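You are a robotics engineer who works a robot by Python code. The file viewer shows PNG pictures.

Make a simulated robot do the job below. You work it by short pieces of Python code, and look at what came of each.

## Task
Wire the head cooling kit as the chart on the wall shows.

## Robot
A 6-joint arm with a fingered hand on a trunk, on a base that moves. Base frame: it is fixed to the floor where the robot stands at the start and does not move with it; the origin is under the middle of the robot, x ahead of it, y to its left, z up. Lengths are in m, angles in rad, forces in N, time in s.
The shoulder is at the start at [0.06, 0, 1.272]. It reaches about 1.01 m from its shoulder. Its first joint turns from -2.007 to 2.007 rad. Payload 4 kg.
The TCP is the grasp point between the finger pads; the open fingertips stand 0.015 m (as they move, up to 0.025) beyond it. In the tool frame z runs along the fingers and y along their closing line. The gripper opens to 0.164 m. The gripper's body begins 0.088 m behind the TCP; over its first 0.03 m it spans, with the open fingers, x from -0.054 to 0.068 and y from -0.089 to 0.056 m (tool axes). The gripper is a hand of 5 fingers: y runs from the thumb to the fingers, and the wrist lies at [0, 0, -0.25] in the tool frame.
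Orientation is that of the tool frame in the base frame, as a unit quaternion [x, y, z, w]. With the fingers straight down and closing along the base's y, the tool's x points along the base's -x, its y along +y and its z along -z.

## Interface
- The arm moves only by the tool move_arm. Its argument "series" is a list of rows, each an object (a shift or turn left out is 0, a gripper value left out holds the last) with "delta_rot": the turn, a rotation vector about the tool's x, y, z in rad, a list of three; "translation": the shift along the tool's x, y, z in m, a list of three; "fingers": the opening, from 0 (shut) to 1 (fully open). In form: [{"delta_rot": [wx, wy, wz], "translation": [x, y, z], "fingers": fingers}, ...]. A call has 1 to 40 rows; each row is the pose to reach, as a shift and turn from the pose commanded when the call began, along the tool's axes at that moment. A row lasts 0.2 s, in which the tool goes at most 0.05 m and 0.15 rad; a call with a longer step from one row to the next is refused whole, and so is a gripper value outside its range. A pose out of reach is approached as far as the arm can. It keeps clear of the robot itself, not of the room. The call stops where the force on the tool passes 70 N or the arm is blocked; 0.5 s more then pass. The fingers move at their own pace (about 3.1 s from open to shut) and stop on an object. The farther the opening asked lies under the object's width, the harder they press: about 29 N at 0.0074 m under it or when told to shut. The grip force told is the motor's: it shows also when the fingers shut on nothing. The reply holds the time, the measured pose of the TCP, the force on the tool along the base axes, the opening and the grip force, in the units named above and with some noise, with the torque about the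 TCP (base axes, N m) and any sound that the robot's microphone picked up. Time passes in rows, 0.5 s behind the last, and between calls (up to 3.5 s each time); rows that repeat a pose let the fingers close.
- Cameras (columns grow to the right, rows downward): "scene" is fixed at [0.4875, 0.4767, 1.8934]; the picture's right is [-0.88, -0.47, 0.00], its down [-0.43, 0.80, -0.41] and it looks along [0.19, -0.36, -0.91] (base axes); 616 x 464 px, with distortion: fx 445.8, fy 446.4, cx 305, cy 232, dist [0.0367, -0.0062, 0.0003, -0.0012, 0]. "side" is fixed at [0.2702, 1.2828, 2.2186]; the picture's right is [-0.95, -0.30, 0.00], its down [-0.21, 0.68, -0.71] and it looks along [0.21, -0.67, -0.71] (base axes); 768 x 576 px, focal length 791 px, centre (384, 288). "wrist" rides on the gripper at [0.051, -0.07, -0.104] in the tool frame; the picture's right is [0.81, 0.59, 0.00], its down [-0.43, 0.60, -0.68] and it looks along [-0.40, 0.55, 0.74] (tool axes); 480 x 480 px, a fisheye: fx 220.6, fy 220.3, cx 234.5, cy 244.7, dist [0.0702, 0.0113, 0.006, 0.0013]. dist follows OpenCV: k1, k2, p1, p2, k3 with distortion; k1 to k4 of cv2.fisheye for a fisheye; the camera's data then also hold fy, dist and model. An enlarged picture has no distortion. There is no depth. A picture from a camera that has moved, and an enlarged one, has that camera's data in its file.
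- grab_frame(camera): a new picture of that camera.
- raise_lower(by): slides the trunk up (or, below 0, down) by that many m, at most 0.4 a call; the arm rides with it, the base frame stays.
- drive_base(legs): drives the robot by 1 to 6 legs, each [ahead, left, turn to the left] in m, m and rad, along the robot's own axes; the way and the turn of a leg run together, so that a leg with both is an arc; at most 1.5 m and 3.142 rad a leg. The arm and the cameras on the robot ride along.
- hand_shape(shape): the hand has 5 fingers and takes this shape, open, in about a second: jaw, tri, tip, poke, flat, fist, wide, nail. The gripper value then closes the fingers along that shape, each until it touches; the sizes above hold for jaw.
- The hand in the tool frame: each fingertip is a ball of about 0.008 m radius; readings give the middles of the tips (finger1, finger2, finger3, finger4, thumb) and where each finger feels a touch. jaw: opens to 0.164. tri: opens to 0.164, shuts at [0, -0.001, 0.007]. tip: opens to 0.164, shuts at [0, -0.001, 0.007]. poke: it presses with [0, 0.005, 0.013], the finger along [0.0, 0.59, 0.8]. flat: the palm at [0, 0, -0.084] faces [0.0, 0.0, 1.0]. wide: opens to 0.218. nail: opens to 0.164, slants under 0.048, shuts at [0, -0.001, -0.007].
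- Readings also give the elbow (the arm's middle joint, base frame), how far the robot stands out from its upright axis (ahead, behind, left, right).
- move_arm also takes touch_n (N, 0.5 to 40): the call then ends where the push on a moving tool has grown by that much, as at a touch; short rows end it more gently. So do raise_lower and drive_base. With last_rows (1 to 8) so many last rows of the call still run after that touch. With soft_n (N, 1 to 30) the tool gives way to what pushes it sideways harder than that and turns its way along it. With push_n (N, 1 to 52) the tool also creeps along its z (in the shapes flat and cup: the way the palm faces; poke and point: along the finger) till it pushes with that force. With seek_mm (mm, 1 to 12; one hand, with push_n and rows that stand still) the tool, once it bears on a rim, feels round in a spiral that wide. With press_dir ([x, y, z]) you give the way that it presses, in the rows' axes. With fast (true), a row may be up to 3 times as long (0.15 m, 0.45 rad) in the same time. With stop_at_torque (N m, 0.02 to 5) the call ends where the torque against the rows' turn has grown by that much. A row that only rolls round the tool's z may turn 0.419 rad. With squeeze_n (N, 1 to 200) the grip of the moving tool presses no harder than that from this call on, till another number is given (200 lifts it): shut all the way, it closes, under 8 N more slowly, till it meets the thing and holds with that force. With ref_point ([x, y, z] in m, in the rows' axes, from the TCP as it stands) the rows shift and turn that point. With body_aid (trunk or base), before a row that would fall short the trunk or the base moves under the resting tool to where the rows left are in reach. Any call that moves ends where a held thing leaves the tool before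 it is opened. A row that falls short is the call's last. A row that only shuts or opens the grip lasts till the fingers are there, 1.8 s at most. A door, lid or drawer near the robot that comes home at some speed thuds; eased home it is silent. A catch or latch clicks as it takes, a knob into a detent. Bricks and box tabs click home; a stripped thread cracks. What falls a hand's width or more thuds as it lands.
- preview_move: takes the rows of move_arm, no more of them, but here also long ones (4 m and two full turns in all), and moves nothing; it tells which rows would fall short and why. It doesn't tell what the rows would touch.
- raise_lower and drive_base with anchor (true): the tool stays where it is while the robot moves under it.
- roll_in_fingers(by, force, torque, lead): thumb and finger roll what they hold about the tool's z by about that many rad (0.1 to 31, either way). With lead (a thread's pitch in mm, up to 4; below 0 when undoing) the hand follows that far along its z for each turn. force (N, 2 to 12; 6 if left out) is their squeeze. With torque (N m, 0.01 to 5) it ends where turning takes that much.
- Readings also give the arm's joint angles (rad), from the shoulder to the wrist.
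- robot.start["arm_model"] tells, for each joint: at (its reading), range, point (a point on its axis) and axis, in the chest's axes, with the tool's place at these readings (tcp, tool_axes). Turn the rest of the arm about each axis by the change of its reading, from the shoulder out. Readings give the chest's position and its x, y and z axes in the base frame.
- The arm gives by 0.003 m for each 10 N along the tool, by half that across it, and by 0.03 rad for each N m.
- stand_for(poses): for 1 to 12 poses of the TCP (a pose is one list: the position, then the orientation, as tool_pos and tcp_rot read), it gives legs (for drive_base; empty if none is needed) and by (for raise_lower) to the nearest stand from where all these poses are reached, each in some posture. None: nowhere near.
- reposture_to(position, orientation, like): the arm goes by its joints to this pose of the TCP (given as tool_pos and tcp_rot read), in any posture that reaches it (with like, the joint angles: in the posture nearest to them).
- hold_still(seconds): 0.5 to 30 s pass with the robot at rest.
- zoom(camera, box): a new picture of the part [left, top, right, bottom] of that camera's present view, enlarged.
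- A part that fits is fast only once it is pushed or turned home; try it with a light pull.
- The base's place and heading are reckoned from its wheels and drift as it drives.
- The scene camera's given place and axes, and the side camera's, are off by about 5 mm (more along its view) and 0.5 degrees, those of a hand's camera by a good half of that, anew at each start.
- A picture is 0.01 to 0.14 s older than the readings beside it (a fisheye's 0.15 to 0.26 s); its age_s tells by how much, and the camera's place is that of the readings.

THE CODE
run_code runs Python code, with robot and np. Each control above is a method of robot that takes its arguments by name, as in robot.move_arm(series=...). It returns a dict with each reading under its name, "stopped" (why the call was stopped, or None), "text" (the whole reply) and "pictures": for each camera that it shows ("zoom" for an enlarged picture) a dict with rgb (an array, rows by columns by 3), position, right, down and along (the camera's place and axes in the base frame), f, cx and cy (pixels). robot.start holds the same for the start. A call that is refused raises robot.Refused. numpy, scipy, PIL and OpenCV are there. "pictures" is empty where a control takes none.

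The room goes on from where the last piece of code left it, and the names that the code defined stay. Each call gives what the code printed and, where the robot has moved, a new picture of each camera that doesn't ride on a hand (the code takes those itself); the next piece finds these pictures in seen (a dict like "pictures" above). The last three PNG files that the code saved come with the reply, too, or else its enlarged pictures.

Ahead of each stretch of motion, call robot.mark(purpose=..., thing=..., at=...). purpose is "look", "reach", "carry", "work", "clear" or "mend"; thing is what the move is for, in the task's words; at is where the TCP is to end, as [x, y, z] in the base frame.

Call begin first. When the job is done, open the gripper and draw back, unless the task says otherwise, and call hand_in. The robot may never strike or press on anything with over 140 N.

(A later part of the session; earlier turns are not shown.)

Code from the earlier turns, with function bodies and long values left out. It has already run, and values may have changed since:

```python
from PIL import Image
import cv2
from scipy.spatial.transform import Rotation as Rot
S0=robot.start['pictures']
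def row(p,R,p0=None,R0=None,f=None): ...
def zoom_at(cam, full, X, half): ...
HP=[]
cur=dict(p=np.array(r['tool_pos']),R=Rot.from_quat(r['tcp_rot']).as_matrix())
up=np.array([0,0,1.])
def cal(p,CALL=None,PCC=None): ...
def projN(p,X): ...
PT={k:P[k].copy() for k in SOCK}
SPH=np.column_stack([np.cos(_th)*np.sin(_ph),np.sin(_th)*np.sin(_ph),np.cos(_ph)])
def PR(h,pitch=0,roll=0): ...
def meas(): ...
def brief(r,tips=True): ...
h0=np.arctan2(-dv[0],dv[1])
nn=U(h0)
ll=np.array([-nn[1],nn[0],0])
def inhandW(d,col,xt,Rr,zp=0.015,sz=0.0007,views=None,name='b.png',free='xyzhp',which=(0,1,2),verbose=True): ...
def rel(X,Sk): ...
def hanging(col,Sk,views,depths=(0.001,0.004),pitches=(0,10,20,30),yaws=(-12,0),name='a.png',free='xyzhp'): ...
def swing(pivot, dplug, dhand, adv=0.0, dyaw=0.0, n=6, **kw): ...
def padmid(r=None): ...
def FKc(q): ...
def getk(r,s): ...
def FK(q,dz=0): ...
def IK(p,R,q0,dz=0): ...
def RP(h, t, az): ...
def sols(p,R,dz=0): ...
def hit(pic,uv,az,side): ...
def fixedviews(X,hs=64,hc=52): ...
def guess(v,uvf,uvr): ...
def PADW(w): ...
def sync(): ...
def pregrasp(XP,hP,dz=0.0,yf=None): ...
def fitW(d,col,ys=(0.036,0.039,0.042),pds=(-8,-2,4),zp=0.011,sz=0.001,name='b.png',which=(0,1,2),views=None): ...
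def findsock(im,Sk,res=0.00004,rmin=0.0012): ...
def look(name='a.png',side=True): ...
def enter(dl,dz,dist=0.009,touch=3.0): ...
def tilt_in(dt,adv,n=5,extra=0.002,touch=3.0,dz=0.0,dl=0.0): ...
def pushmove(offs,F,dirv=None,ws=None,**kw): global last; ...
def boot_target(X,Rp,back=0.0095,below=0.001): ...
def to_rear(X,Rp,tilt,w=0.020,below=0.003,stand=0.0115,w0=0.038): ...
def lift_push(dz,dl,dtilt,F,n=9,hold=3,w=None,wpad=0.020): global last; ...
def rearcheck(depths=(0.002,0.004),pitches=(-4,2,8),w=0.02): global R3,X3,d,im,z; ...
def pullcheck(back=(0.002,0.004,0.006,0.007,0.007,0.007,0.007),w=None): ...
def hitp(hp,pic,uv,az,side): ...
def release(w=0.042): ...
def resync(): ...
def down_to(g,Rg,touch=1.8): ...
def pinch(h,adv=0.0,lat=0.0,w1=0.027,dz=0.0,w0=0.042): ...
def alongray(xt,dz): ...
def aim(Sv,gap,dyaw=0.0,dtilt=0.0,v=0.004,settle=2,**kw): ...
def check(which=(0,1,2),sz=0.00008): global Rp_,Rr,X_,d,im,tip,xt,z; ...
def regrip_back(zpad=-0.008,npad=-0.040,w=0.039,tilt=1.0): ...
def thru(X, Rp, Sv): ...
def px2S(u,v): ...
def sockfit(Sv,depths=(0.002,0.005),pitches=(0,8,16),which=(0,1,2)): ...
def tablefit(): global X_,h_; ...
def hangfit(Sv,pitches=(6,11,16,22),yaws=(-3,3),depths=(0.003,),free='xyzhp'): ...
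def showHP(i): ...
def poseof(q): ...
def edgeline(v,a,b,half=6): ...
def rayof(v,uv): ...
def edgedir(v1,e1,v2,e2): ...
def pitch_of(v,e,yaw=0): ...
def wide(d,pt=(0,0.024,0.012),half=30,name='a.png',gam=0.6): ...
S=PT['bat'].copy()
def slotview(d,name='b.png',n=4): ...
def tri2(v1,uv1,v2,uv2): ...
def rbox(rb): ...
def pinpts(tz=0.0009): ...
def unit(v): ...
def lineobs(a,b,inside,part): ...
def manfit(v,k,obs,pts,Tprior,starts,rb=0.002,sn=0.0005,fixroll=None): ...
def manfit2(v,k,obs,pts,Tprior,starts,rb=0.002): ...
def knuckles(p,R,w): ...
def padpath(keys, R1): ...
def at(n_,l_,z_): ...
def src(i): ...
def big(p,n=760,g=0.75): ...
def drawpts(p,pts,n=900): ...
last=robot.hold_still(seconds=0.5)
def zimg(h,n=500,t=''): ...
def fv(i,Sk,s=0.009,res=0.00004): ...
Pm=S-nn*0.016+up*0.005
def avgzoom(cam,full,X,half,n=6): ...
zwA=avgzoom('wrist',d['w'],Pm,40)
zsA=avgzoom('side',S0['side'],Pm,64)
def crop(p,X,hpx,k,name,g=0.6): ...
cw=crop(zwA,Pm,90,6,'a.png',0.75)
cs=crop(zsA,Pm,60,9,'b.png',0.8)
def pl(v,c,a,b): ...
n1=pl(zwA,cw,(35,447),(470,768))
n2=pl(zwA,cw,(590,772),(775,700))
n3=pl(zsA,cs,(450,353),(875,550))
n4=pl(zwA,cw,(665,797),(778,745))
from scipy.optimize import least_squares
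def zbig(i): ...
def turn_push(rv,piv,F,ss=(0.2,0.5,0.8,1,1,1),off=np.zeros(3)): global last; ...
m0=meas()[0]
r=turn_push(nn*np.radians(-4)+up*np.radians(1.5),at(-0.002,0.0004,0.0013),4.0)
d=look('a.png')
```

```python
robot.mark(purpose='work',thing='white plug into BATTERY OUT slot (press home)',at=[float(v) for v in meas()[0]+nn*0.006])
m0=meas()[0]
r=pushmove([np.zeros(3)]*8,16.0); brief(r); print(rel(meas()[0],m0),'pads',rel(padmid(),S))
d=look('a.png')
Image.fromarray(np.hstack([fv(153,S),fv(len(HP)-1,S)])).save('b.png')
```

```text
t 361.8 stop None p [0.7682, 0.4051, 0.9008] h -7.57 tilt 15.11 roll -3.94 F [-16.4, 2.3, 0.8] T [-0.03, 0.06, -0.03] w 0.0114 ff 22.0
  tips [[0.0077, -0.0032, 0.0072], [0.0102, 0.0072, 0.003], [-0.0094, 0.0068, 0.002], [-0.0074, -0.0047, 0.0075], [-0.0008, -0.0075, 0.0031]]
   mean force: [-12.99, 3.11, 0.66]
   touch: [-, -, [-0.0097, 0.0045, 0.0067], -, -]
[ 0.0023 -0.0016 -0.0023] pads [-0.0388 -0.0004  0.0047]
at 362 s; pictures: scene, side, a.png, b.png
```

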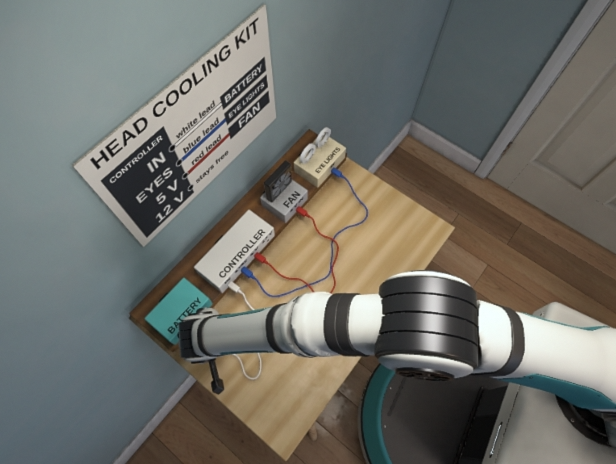

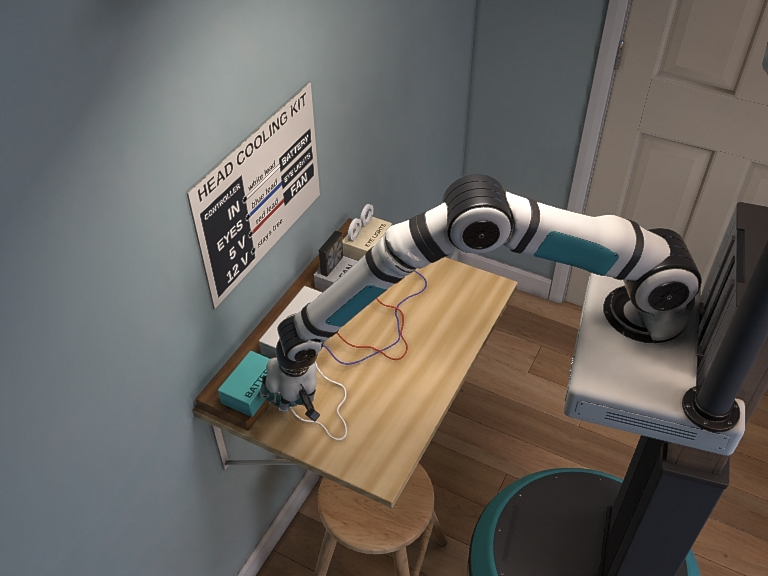

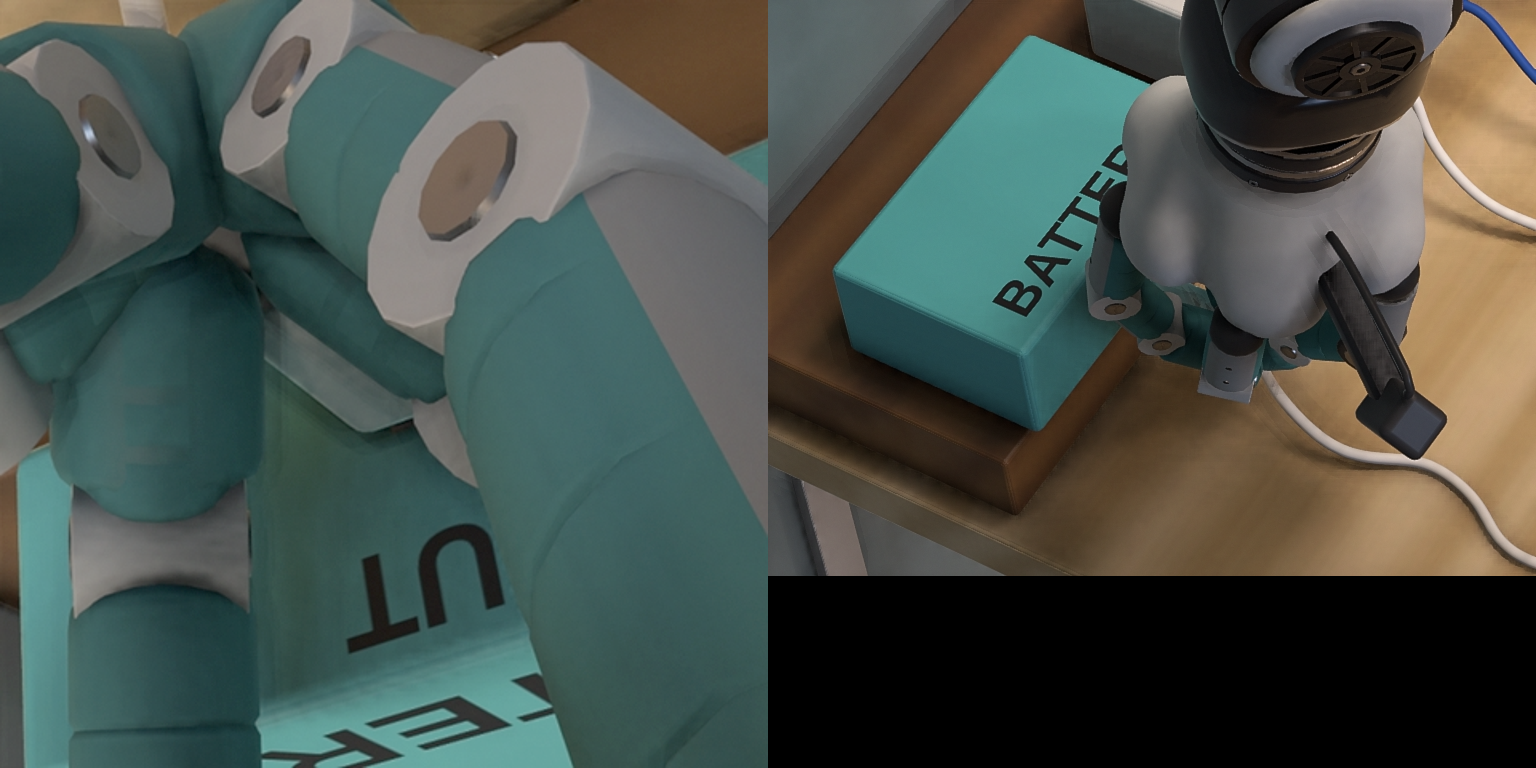

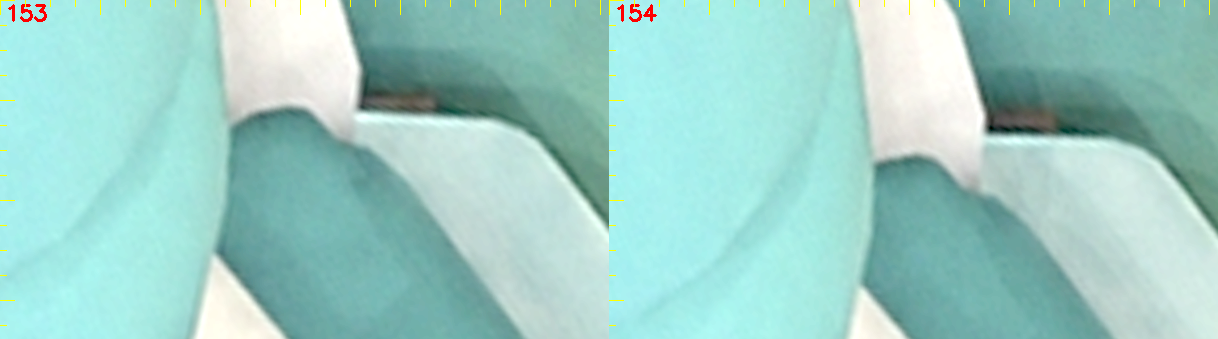

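```python
robot.mark(purpose='work',thing='white plug into BATTERY OUT slot (press home)',at=[float(v) for v in meas()[0]+nn*0.006])
m0=meas()[0]
r=pushmove([-up*z_ for z_ in (0.0002,0.0005,0.0008,0.0011,0.0012,0.0012,0.0012,0.0012,0.0012)],22.0); brief(r); print(rel(meas()[0],m0),'pads',rel(padmid(),S))
d=look('a.png')
Image.fromarray(np.hstack([fv(154,S),fv(len(HP)-1,S)])).save('b.png')
```

```text
t 363.9 stop None p [0.7704, 0.4039, 0.8997] h -7.63 tilt 14.95 roll -4.1 F [-21.2, 4.4, 0.4] T [-0.06, 0.09, -0.02] w 0.011 ff 22.1
  tips [[0.0058, -0.0049, 0.0084], [0.0089, 0.0061, 0.0028], [-0.0106, 0.0054, 0.0007], [-0.0075, -0.0051, 0.0077], [-0.0008, -0.0075, 0.0031]]
   mean force: [-20.32, 4.24, 1.09]
   touch: [-, -, [-0.0099, 0.0043, 0.0069], -, -]
[ 0.0024 -0.0008 -0.0011] pads [-0.0378 -0.0025  0.0041]
at 364 s; pictures: scene, side, a.png, b.png
```

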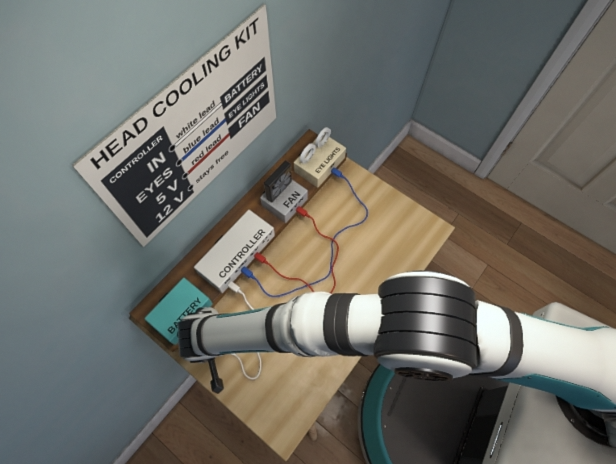

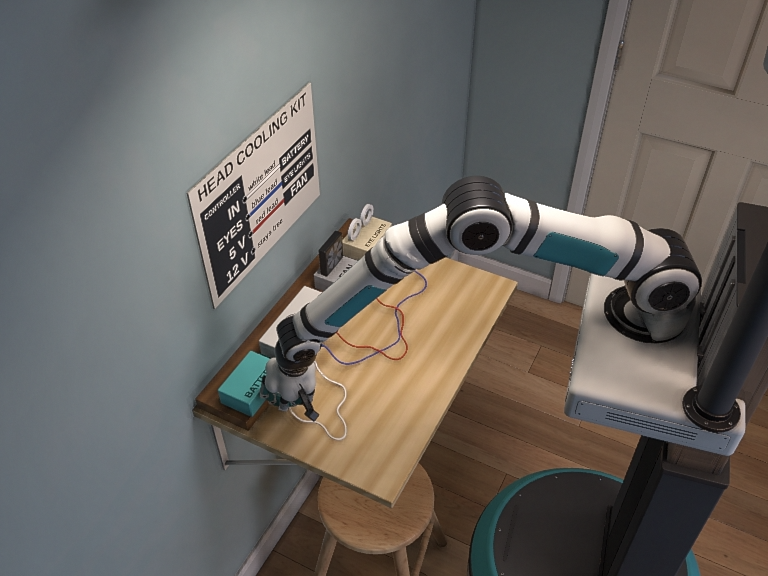

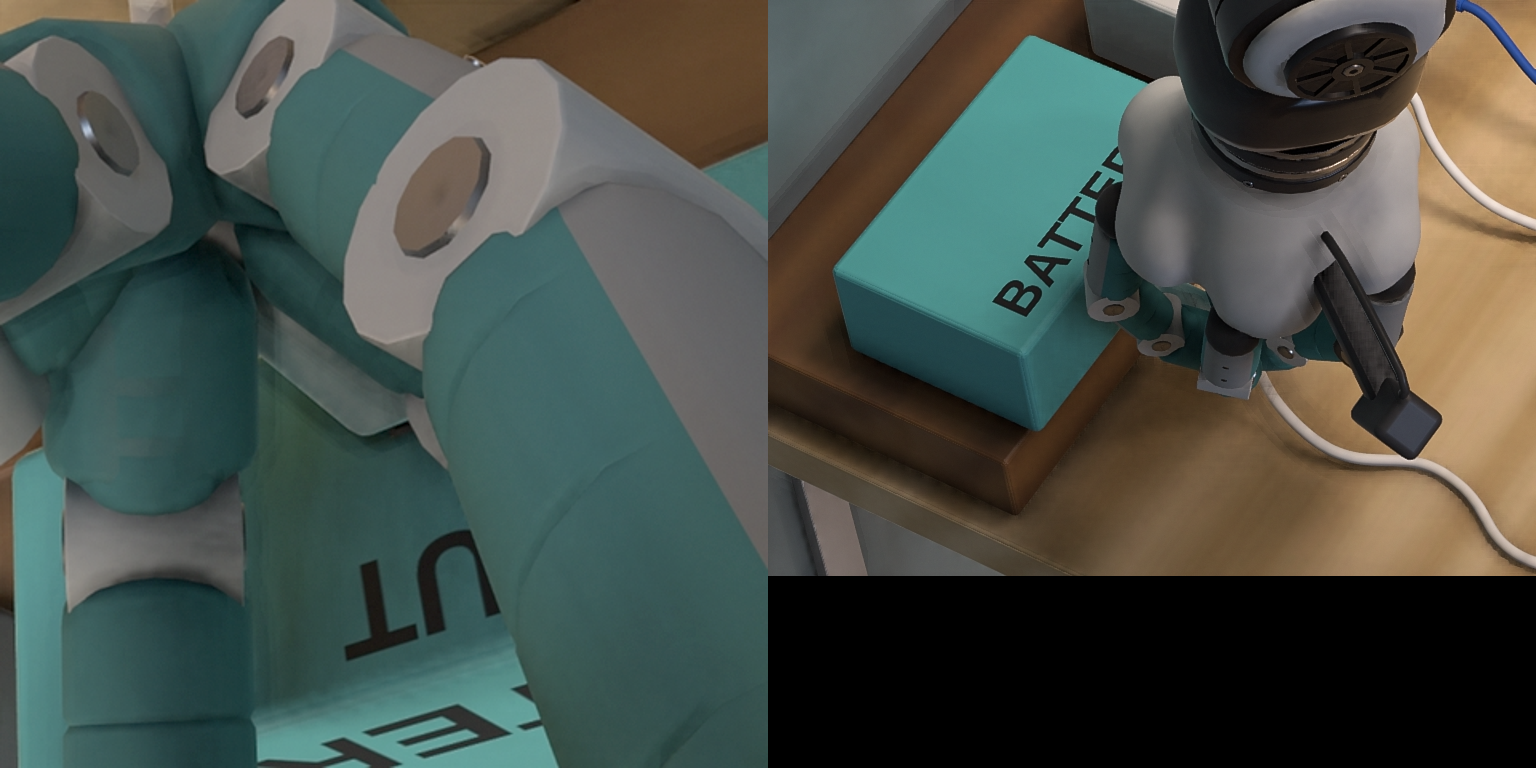

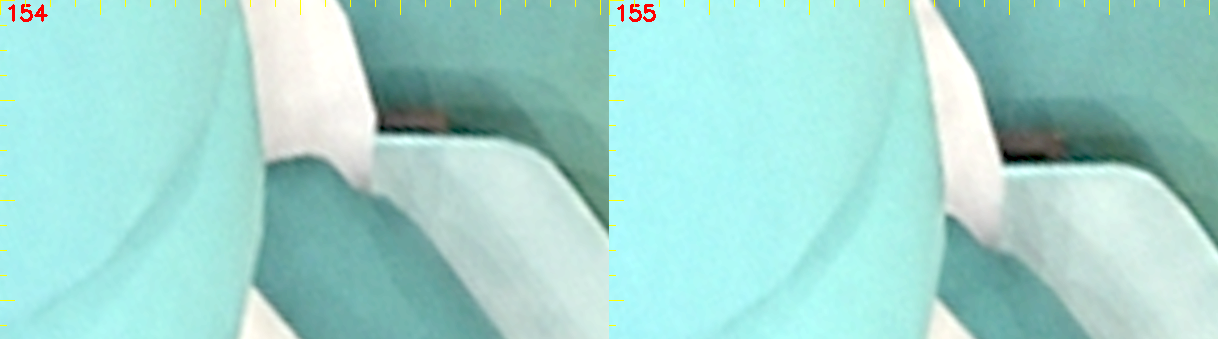

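```python
for i,h in enumerate(HP):
    p,R=h['rd']['p'],h['rd']['R']; t=np.array(h['rd']['tips']); pad=p+R@((t[1]+t[2])/2)
    k=min(PT,key=lambda k:np.linalg.norm(PT[k]-pad-nn*0.035)); e=rel(pad,PT[k])
    if np.linalg.norm(e)<0.06 and (i<113 or i>145): print(i,k,'pad',np.round(e*1000,1),'tcp',np.round(rel(p,PT[k])*1000,1),'tilt',round(np.degrees(np.arcsin(R[2,1])),1),'half gap',round((t[1][0]-t[2][0])*500,1))
def pinzoom(i,box,k=7,g=0.7):
    A=HP[i]['zt']['rgb'][box[1]:box[3],box[0]:box[2]].astype(np.float32); lo,hi=np.percentile(A,[0.5,99.5]); A=(255*np.clip((A-lo)/(hi-lo),0,1)**g).astype(np.uint8)
    A=np.ascontiguousarray(cv2.resize(A,None,fx=k,fy=k,interpolation=cv2.INTER_CUBIC)); cv2.putText(A,str(i),(5,20),0,0.7,(255,0,0),2); return A
bx=(235,260,335,345)
Image.fromarray(np.vstack([np.hstack([pinzoom(i,bx,5) for i in (99,100,101)]),np.hstack([pinzoom(i,bx,5) for i in (118,133,145)])])).save('a.png')
```

```text
.2
13 rRtail pad [ -1.3 -13.6   6.9] tcp [ 1.1  9.1 13.9] tilt -2.8 half gap 17.2
14 rRtail pad [ -0.4 -15.    5.8] tcp [ 1.9  6.6 13.4] tilt -2.7 half gap 16.3
15 rRtail pad [-3.3 -8.5  5.4] tcp [-1.2  9.6 14.2] tilt -2.7 half gap 13.7
17 fan pad [10.8 -0.6 44.7] tcp [-7.3 -1.  48.3] tilt 11.9 half gap 12.8
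18 fan pad [ 8.8 -1.3 46.2] tcp [-10.2  -1.6  43.2] tilt 28.1 half gap 12.2
19 fan pad [13.  -2.1 45.1] tcp [-9.  -1.6 41.3] tilt 28.3 half gap 13.6
20 rRtail pad [-15.7  -7.   10.6] tcp [-38.4   3.8  19.7] tilt -6.0 half gap 19.2
21 rRtail pad [-24.    0.4   8.9] tcp [-45.5  11.1  15.7] tilt 0.2 half gap 17.0
22 rRtail pad [-28.9   1.9   8.8] tcp [-45.   10.   15.4] tilt 0.2 half gap 14.0
23 fan pad [-45.2  -1.6   8.6] tcp [-62.6  -1.3  15.2] tilt 0.9 half gap 12.8
24 fan pad [-37.1   0.6   7.3] tcp [-54.8  -0.8  14.6] tilt 0.1 half gap 12.6
25 fan pad [-30.9  -2.9  11.1] tcp [-48.   -4.4  16.9] tilt -0.0 half gap 12.8
26 rRtail pad [-8.1  0.3 15.5] tcp [-31.5   5.1  24.9] tilt -6.8 half gap 18.1
27 fan pad [-34.8   2.1 -16.2] tcp [-60.4   3.6 -16.1] tilt 14.7 half gap 18.1
28 fan pad [-34.2   0.3 -14.2] tcp [-52.    1.8 -12.2] tilt 14.6 half gap 12.8
29 fan pad [-37.3  -1.5   1.2] tcp [-53.3  -1.    8.3] tilt -2.0 half gap 12.6
30 fan pad [-30.3  -0.3   2.7] tcp [-47.6   0.5  10.2] tilt -2.3 half gap 13.8
31 fan pad [-32.1  -0.7   8.8] tcp [-57.8  -0.7  11. ] tilt 10.1 half gap 18.5
32 fan pad [-47.4   0.6   2.1] tcp [-60.8   0.3   6.8] tilt 10.1 half gap 9.0
33 fan pad [-42.3   0.6   1.9] tcp [-55.3   0.2   6.2] tilt 9.3 half gap 9.0
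34 fan pad [-39.8   1.    1.5] tcp [-54.7   1.1   6.5] tilt 9.1 half gap 8.7
35 fan pad [-46.1   0.7   0.7] tcp [-67.9   0.5   4.2] tilt 10.0 half gap 14.8
36 fan pad [-46.1   0.7   0.7] tcp [-67.9   0.5   4.2] tilt 10.0 half gap 14.8
37 fan pad [-46.1   0.7   0.7] tcp [-67.9   0.5   4.2] tilt 10.0 half gap 14.8
38 fan pad [-37.9  -0.4  -5. ] tcp [-54.9  -0.2  -0.5] tilt 9.9 half gap 12.2
39 fan pad [-38.2  -1.1   2. ] tcp [-55.2  -0.9   6.5] tilt 9.7 half gap 12.2
40 fan pad [-25.1  -1.8   2.2] tcp [-41.7  -0.6   6. ] tilt 9.6 half gap 12.0
41 fan pad [-43.2   0.7   2.1] tcp [-56.9   0.2   6.5] tilt 9.9 half gap 10.5
42 fan pad [-32.9   1.4  -0.3] tcp [-45.7   1.7   4.2] tilt 9.4 half gap 10.4
43 fan pad [-38.8   0.1   4.5] tcp [-47.7  -0.3   8. ] tilt 10.0 half gap 7.5
44 fan pad [-37.   -1.2   1.7] tcp [-50.5  -1.    6.3] tilt 9.8 half gap 10.0
49 bLtail pad [-56.8 -12.1   6.3] tcp [-62.5 -34.5  14.3] tilt -4.8 half gap 18.3
53 5V pad [-44.1   0.3   1.7] tcp [-60.4  -0.1   9.4] tilt -2.3 half gap 13.3
54 5V pad [-33.1   1.5   2.1] tcp [-51.    0.9   9.8] tilt -2.2 half gap 13.0
55 5V pad [-32.3   1.1   3.7] tcp [-50.1   0.5  11.4] tilt -2.2 half gap 13.0
56 5V pad [-30.5  -0.6   3. ] tcp [-47.4  -0.7  10. ] tilt -2.2 half gap 11.8
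57 5V pad [-30.2   0.9   1.4] tcp [-47.1  -0.1   6.7] tilt 3.0 half gap 12.6
58 5V pad [-33.9  -1.5  -9.4] tcp [-57.8  -1.   -6.7] tilt 9.9 half gap 16.6
59 5V pad [-39.8  -0.2  -9.5] tcp [-56.5  -0.8  -4.9] tilt 9.8 half gap 11.6
60 5V pad [-40.2   0.7   4.6] tcp [-56.3   0.6   8.5] tilt 9.6 half gap 10.8
61 5V pad [-28.9   1.    8.4] tcp [-43.7   1.2  12.1] tilt 9.8 half gap 10.1
62 5V pad [-35.1  -0.4 -10.7] tcp [-57.9  -0.8  -6.8] tilt 4.9 half gap 15.8
63 5V pad [-36.5   0.  -17.3] tcp [-50.9   0.3 -10.7] tilt 0.5 half gap 10.9
64 5V pad [-37.9   0.7   1.4] tcp [-53.6   0.7   6.1] tilt 7.1 half gap 11.0
65 5V pad [-38.4   1.    2.8] tcp [-44.1   1.    6. ] tilt 6.9 half gap 8.8
66 5V pad [-28.5  -0.4  -0.8] tcp [-41.7  -0.3   4.7] tilt 6.6 half gap 13.0
67 5V pad [-25.6   1.5  -0.3] tcp [-42.1   1.6   5.8] tilt 6.9 half gap 12.2
68 bRtail pad [ -4.6 -13.9  25.6] tcp [-5.3  8.8 34. ] tilt -4.3 half gap 16.9
69 bRtail pad [  0.5 -12.7   3.1] tcp [-0.2 10.  11.5] tilt -4.3 half gap 16.9
70 bRtail pad [ 0.  -6.4  3. ] tcp [ 0.1 10.3 11.4] tilt -4.4 half gap 11.9
71 bRtail pad [  1.6 -18.4   5. ] tcp [ 1.2  4.  14. ] tilt -4.4 half gap 17.0
72 bRtail pad [  1.6 -13.9   5.9] tcp [ 1.6  4.3 13.9] tilt -4.4 half gap 14.6
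73 eye pad [-41.5   1.1  -0.3] tcp [-59.3   1.    6.7] tilt -0.8 half gap 13.2
74 eye pad [-36.3   1.7   0.7] tcp [-53.7   2.1   7.6] tilt -0.9 half gap 12.6
75 eye pad [-30.4  -0.9   2.5] tcp [-46.9  -0.7   8.6] tilt -0.8 half gap 13.2
76 eye pad [-29.6  -0.9  -0.8] tcp [-46.9  -1.    5.7] tilt 2.0 half gap 12.8
77 eye pad [-40.8  -1.2  -3.3] tcp [-63.7  -1.1   2.2] tilt 1.5 half gap 14.7
78 eye pad [-48.    0.6  -8.8] tcp [-57.2   0.3  -3.4] tilt 2.0 half gap 9.6
79 eye pad [-45.9  -0.2   3.4] tcp [-55.4   0.6   8.3] tilt 6.7 half gap 8.6
80 eye pad [-34.1   0.9   4.8] tcp [-41.    2.    8.6] tilt 10.6 half gap 8.5
81 eye pad [-35.7   1.4   4.1] tcp [-47.9   1.4   9. ] tilt 10.9 half gap 8.5
82 bLtail pad [ -1.3 -14.2  24. ] tcp [ -3.6 -36.9  32.3] tilt -4.7 half gap 17.2
83 bLtail pad [  0.3 -10.4   5.5] tcp [ -2.  -32.9  14.2] tilt -4.5 half gap 17.2
84 bLtail pad [  0.7 -16.3   6.1] tcp [ -1.  -33.7  14.9] tilt -4.4 half gap 13.5
85 EYES pad [-39.4  -1.1  -0.1] tcp [-56.9  -1.4   7.9] tilt -2.4 half gap 12.8
86 EYES pad [-32.5   0.7   2.5] tcp [-48.9   0.3   9.4] tilt -2.4 half gap 12.8
87 EYES pad [-39.8  -1.5 -12.1] tcp [-61.6  -1.2  -6. ] tilt 1.8 half gap 15.2
88 EYES pad [-44.8  -0.1 -10.9] tcp [-58.8   0.5  -4.3] tilt 2.1 half gap 10.0
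89 EYES pad [-43.2  -1.2   0. ] tcp [-57.7  -0.8   5.2] tilt 9.0 half gap 9.7
90 EYES pad [-33.2  -0.4  -2.3] tcp [-47.7   0.    3. ] tilt 8.7 half gap 9.7
91 EYES pad [-33.2  -0.4  -2.3] tcp [-47.7   0.    3. ] tilt 8.7 half gap 9.7
92 EYES pad [-37.5  -1.9   2. ] tcp [-51.4  -1.7   7.1] tilt 9.1 half gap 8.8
93 EYES pad [-39.7   0.2   2.2] tcp [-53.2  -0.2   6.8] tilt 9.2 half gap 9.2
94 wRtail pad [  5.5 -10.7  20.3] tcp [ 4.2 11.  28.6] tilt -4.9 half gap 17.4
95 wRtail pad [  1.3 -13.2   4.8] tcp [-0.2  8.8 13.1] tilt -4.8 half gap 17.7
96 wRtail pad [  1.3 -13.2   4.8] tcp [-0.2  8.8 13.1] tilt -4.8 half gap 17.7
97 wRtail pad [  1.3 -13.2   4.8] tcp [-0.2  8.8 13.1] tilt -4.8 half gap 17.7
98 wRtail pad [  1.3 -13.2   4.8] tcp [-0.2  8.8 13.1] tilt -4.8 half gap 17.7
99 wRtail pad [ 0.2 -9.1  4.5] tcp [-0.9  9.1 12.9] tilt -4.8 half gap 14.0
100 IN pad [-36.   -1.4  -4. ] tcp [-54.3  -1.5   1.8] tilt 3.9 half gap 12.8
101 IN pad [-32.7  -0.2  -2.9] tcp [-50.9  -0.7   1.1] tilt 6.9 half gap 12.8
102 IN pad [-30.7   0.8   0.1] tcp [-48.9   0.3   4.1] tilt 6.7 half gap 12.8
103 IN pad [-29.4   2.8   0.1] tcp [-47.3   2.9   4.4] tilt 6.9 half gap 12.2
104 IN pad [-28.9   0.7  -1.6] tcp [-47.6   1.    2.5] tilt 8.7 half gap 12.6
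105 IN pad [-27.5   0.6   5.3] tcp [-46.3   1.1   9.4] tilt 9.2 half gap 12.7
106 IN pad [-34.4  -0.6   5.9] tcp [-44.4  -0.6   7.9] tilt 14.1 half gap 11.6
107 IN pad [-27.2   0.7   4.5] tcp [-46.2   0.8   6.2] tilt 15.7 half gap 13.4
108 IN pad [-36.2  -1.2   5.1] tcp [-44.9  -1.2   5.7] tilt 15.4 half gap 11.0
109 IN pad [-32.8  -0.4   3.5] tcp [-41.8   0.2   4.1] tilt 15.4 half gap 10.4
110 IN pad [-33.5  -0.8   4.3] tcp [-42.1  -0.9   4.7] tilt 15.5 half gap 9.7
111 IN pad [-36.2   1.1   5.6] tcp [-44.9   1.4   6.3] tilt 15.8 half gap 9.7
112 IN pad [-37.7   0.3   6.8] tcp [-46.6   0.1   7.8] tilt 15.8 half gap 7.2
146 bat pad [-33.    3.    1.8] tcp [-51.1   3.2   6.8] tilt 5.8 half gap 13.2
147 bat pad [-31.2  -0.5   1.1] tcp [-50.   -0.1   5.7] tilt 5.9 half gap 13.4
148 bat pad [-30.2   0.7   4.1] tcp [-49.1   0.5   5.6] tilt 15.5 half gap 12.9
149 bat pad [-28.3   0.5   3.5] tcp [-45.4   0.3   5.9] tilt 15.4 half gap 13.0
150 bat pad [-40.3  -2.    4.7] tcp [-47.6  -1.6   5. ] tilt 15.3 half gap 10.8
151 bat pad [-39.7  -1.1   3.3] tcp [-46.2  -1.8   4.4] tilt 15.0 half gap 10.2
152 bat pad [-39.6   0.6   6.5] tcp [-47.6   0.6   6.9] tilt 15.5 half gap 10.0
153 bat pad [-38.6  -0.6   6.6] tcp [-46.8  -0.4   7.6] tilt 15.5 half gap 9.4
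154 bat pad [-38.1  -0.5   5.3] tcp [-45.5  -1.1   5.9] tilt 15.2 half gap 9.8
155 bat pad [-38.8  -2.1   4.2] tcp [-44.8  -1.4   4.3] tilt 15.0 half gap 9.8
at 364 s; pictures: a.png
```

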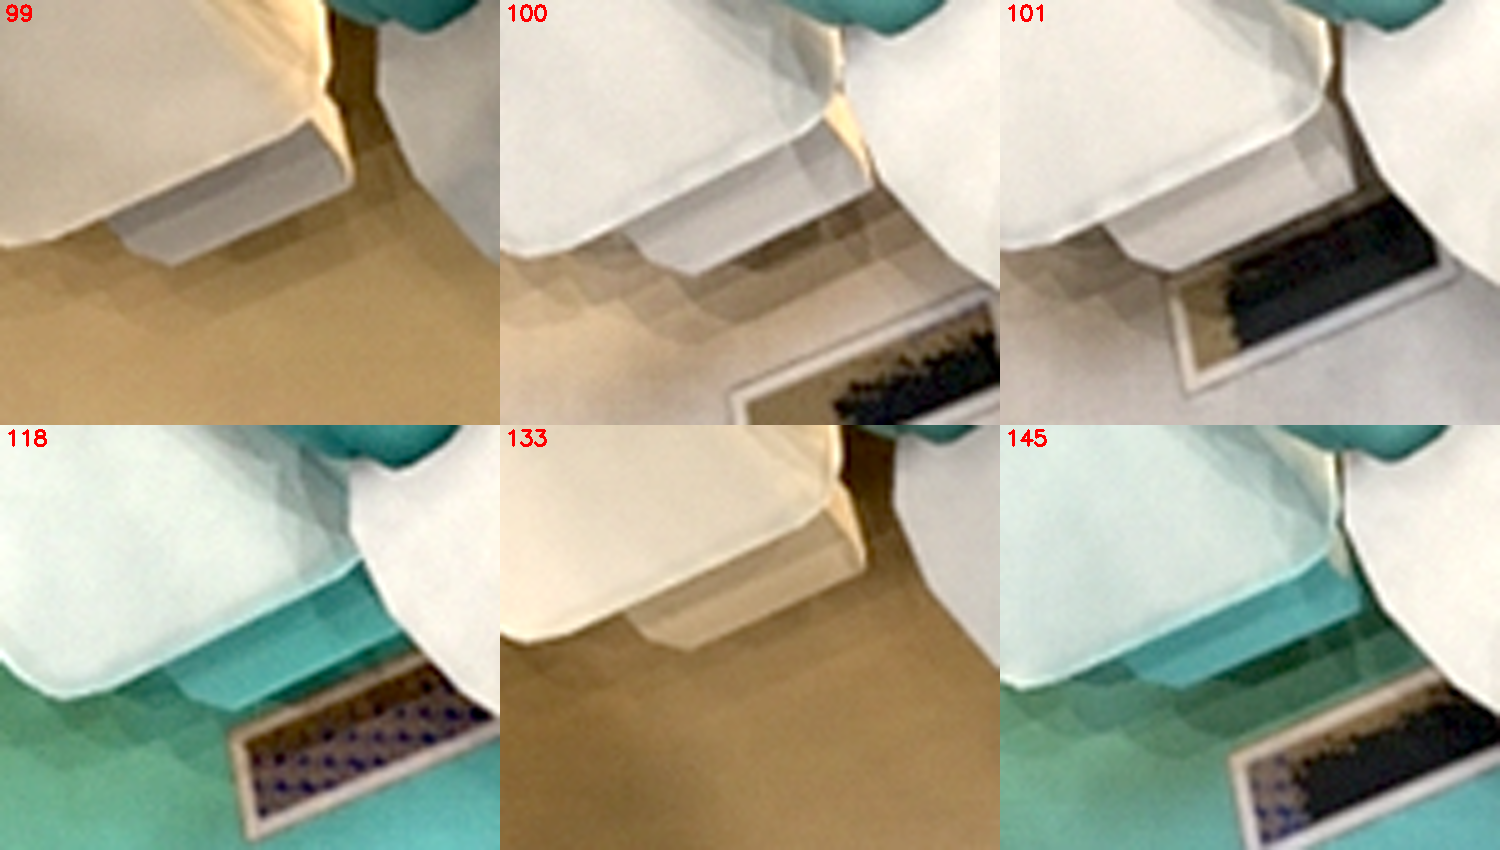

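```python
def zb(i,box=(140,195,300,305),k=5):
    A=HP[i]['zt']['rgb'][box[1]:box[3],box[0]:box[2]].astype(np.float32); lo,hi=np.percentile(A,[0.5,99.7]); A=(255*np.clip((A-lo)/(hi-lo),0,1)**0.7).astype(np.uint8)
    A=np.ascontiguousarray(cv2.resize(A,None,fx=k,fy=k,interpolation=cv2.INTER_CUBIC)); cv2.putText(A,str(i),(5,20),0,0.7,(255,0,0),2); return A
Image.fromarray(np.vstack([np.hstack([zb(i) for i in pr]) for pr in ((107,108),(148,149))])).save('a.png')
Image.fromarray(np.vstack([np.hstack([zb(i) for i in pr]) for pr in ((151,153),(154,155))])).save('b.png')
print(SPH if not callable(SPH) else '')
```

```text
[[ 0.0362 -0.0931  0.995 ]
 [-0.1547  0.0764  0.985 ]
 [ 0.2133  0.0621  0.975 ]
 [-0.1362 -0.2241  0.965 ]
 [-0.0577  0.2909  0.955 ]
 [ 0.2636 -0.1936  0.945 ]
 [-0.3526 -0.0383  0.935 ]
 [ 0.2508  0.2854  0.925 ]
 [ 0.0083 -0.4034  0.915 ]
 [-0.2938  0.3077  0.905 ]
 [ 0.4451 -0.0298  0.895 ]
 [-0.3636 -0.2909  0.885 ]
 [ 0.0745  0.4784  0.875 ]
 [ 0.278  -0.4177  0.865 ]
 [-0.5035  0.1243  0.855 ]
 [ 0.4694  0.2562  0.845 ]
 [-0.178  -0.5207  0.835 ]
 [-0.2264  0.5178  0.825 ]
 [ 0.5298 -0.2347  0.815 ]
 [-0.5623 -0.1892  0.805 ]
 [ 0.2932  0.531   0.795 ]
 [ 0.1455 -0.6022  0.785 ]
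 [-0.5244  0.3527  0.775 ]
 [ 0.6368  0.0959  0.765 ]
 [-0.4121 -0.51    0.755 ]
 [-0.0413  0.6658  0.745 ]
 [ 0.4881 -0.4706  0.735 ]
 [-0.6885  0.0176  0.725 ]
 [ 0.5274  0.4589  0.715 ]
 [-0.08   -0.7047  0.705 ]
 [-0.4228  0.5816  0.695 ]
 [ 0.7139 -0.1452  0.685 ]
 [-0.6324 -0.38    0.675 ]
 [ 0.2122  0.7161  0.665 ]
 [ 0.331  -0.6793  0.655 ]
 [-0.7109  0.2804  0.645 ]
 [ 0.7214  0.2764  0.635 ]
 [-0.3488 -0.6984  0.625 ]
 [-0.2167  0.7582  0.615 ]
 [ 0.6785 -0.4167  0.605 ]
 [-0.7891 -0.1525  0.595 ]
 [ 0.4832  0.6513  0.585 ]
 [ 0.0844 -0.8138  0.575 ]
 [-0.6171  0.5477  0.565 ]
 [ 0.8317  0.0131  0.555 ]
 [-0.6092 -0.576   0.545 ]
 [ 0.0606  0.8427  0.535 ]
 [ 0.5284 -0.6672  0.525 ]
 [-0.8463  0.136   0.515 ]
 [ 0.7209  0.4747  0.505 ]
 [-0.2123 -0.8426  0.495 ]
 [-0.4153  0.7696  0.485 ]
 [ 0.8313 -0.2888  0.475 ]
 [-0.8129 -0.3507  0.465 ]
 [ 0.3647  0.8124  0.455 ]
 [ 0.2815 -0.8501  0.445 ]
 [-0.7861  0.4391  0.435 ]
 [ 0.8809  0.2083  0.425 ]
 [-0.5115 -0.7525  0.415 ]
 [-0.1318  0.9048  0.405 ]
 [ 0.7117 -0.5809  0.395 ]
 [-0.9214 -0.0527  0.385 ]
 [ 0.6467  0.6642  0.375 ]
 [-0.0283 -0.9306  0.365 ]
 [-0.6102  0.7082  0.355 ]
 [ 0.9321 -0.1105  0.345 ]
 [-0.7648 -0.5503  0.335 ]
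 [ 0.193   0.9258  0.325 ]
 [ 0.4848 -0.8159  0.315 ]
 [-0.9118  0.2751  0.305 ]
 [ 0.861   0.4144  0.295 ]
 [-0.356  -0.8899  0.285 ]
 [-0.3396  0.8995  0.275 ]
 [ 0.8605 -0.4351  0.265 ]
 [-0.931  -0.2612  0.255 ]
 [ 0.5114  0.8237  0.245 ]
 [ 0.1797 -0.9552  0.235 ]
 [-0.7797  0.5844  0.225 ]
 [ 0.9719  0.096   0.215 ]
 [-0.6532 -0.7289  0.205 ]
 [-0.0107  0.9807  0.195 ]
 [ 0.6717 -0.7174  0.185 ]
 [-0.9817  0.0754  0.175 ]
 [ 0.7761  0.6086  0.165 ]
 [-0.1615 -0.9746  0.155 ]
 [-0.5401  0.829   0.145 ]
 [ 0.9596 -0.2468  0.135 ]
 [-0.8754 -0.4669  0.125 ]
 [ 0.3306  0.9368  0.115 ]
 [ 0.3895 -0.915   0.105 ]
 [-0.9062  0.4121  0.095 ]
 [ 0.9474  0.3086  0.085 ]
 [-0.4906 -0.8682  0.075 ]
 [-0.2249  0.9722  0.065 ]
 [ 0.823  -0.5653  0.055 ]
 [-0.9892 -0.1392  0.045 ]
 [ 0.6357  0.7712  0.035 ]
 [ 0.0522 -0.9983  0.025 ]
 [-0.713   0.701   0.015 ]
 [ 0.9994 -0.0353  0.005 ]
 [-0.7607 -0.649  -0.005 ]
 [ 0.1225  0.9924 -0.015 ]
 [ 0.5799 -0.8143 -0.025 ]
 [-0.9774  0.2087 -0.035 ]
 [ 0.8613  0.5061 -0.045 ]
 [-0.2931 -0.9545 -0.055 ]
 [-0.4284  0.9013 -0.065 ]
 [ 0.924  -0.3749 -0.075 ]
 [-0.9338 -0.3474 -0.085 ]
 [ 0.4535  0.8862 -0.095 ]
 [ 0.264  -0.9588 -0.105 ]
 [-0.8414  0.5281 -0.115 ]
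 [ 0.9759  0.1787 -0.125 ]
 [-0.5981 -0.79   -0.135 ]
 [-0.0924  0.9851 -0.145 ]
 [ 0.7325 -0.6629 -0.155 ]
 [-0.9863 -0.0059 -0.165 ]
 [ 0.722   0.6694 -0.175 ]
 [-0.08   -0.9795 -0.185 ]
 [-0.6014  0.7748 -0.195 ]
 [ 0.9648 -0.1647 -0.205 ]
 [-0.8208 -0.5291 -0.215 ]
 [ 0.2473  0.9425 -0.225 ]
 [ 0.4532 -0.8599 -0.235 ]
 [-0.9127  0.3271 -0.245 ]
 [ 0.8915  0.3743 -0.255 ]
 [-0.4034 -0.8758 -0.265 ]
 [-0.2933  0.9156 -0.275 ]
 [ 0.8322 -0.4756 -0.285 ]
 [-0.932  -0.2108 -0.295 ]
 [ 0.543   0.7824 -0.305 ]
 [ 0.1276 -0.9405 -0.315 ]
 [-0.7268  0.6051 -0.325 ]
 [ 0.9412  0.0446 -0.335 ]
 [-0.6613 -0.6661 -0.345 ]
 [ 0.0376  0.9341 -0.355 ]
 [ 0.6008 -0.7112 -0.365 ]
 [-0.9195  0.1181 -0.375 ]
 [ 0.7544  0.5317 -0.385 ]
 [-0.1962 -0.8975 -0.395 ]
 [-0.4594  0.7905 -0.405 ]
 [ 0.8684 -0.2713 -0.415 ]
 [-0.8194 -0.3846 -0.425 ]
 [ 0.3426  0.8327 -0.435 ]
 [ 0.3082 -0.8408 -0.445 ]
 [-0.7907  0.4095 -0.455 ]
 [ 0.8547  0.2308 -0.465 ]
 [-0.4715 -0.743  -0.475 ]
 [-0.1533  0.861  -0.485 ]
 [ 0.6902 -0.5279 -0.495 ]
 [-0.8597 -0.0764 -0.505 ]
 [ 0.5783  0.6327 -0.515 ]
 [ 0.001  -0.8511 -0.525 ]
 [-0.5714  0.6223 -0.535 ]
 [ 0.8353 -0.0723 -0.545 ]
 [-0.6596 -0.5069 -0.555 ]
 [ 0.1428  0.8126 -0.565 ]
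 [ 0.4399 -0.6898 -0.575 ]
 [-0.7835  0.2096 -0.585 ]
 [ 0.7128  0.3713 -0.595 ]
 [-0.2723 -0.7482 -0.605 ]
 [-0.3017  0.7285 -0.615 ]
 [ 0.7074 -0.3301 -0.625 ]
 [-0.7368 -0.232  -0.635 ]
 [ 0.3824  0.6616 -0.645 ]
 [ 0.1631 -0.7378 -0.655 ]
 [-0.6115  0.4288 -0.665 ]
 [ 0.7316  0.0957 -0.675 ]
 [-0.4689 -0.5576 -0.685 ]
 [-0.0305  0.7184 -0.695 ]
 [ 0.5008 -0.5021 -0.705 ]
 [-0.6984  0.0315 -0.715 ]
 [ 0.5283  0.4419 -0.725 ]
 [-0.0896 -0.6721 -0.735 ]
 [-0.3816  0.5471 -0.745 ]
 [ 0.6399 -0.1432 -0.755 ]
 [-0.5584 -0.3208 -0.765 ]
 [ 0.1914  0.6023 -0.775 ]
 [ 0.2605 -0.5621 -0.785 ]
 [-0.5599  0.2335 -0.795 ]
 [ 0.558   0.2014 -0.805 ]
 [-0.269  -0.5132 -0.815 ]
 [-0.1447  0.5463 -0.825 ]
 [ 0.4632 -0.2971 -0.835 ]
 [-0.5269 -0.0912 -0.845 ]
 [ 0.3171  0.4104 -0.855 ]
 [ 0.042  -0.5    -0.865 ]
 [-0.3558  0.3283 -0.875 ]
 [ 0.4656 -0.0017 -0.885 ]
 [-0.33   -0.3001 -0.895 ]
 [ 0.0388  0.4236 -0.905 ]
 [ 0.2443 -0.3211 -0.915 ]
 [-0.3739  0.0676 -0.925 ]
 [ 0.2999  0.1892 -0.935 ]
 [-0.0861 -0.3155 -0.945 ]
 [-0.1357  0.2637 -0.955 ]
 [ 0.246  -0.0909 -0.965 ]
 [-0.2057 -0.084  -0.975 ]
 [ 0.0737  0.156  -0.985 ]
 [ 0.0295 -0.0954 -0.995 ]]
at 364 s; pictures: a.png, b.png
```

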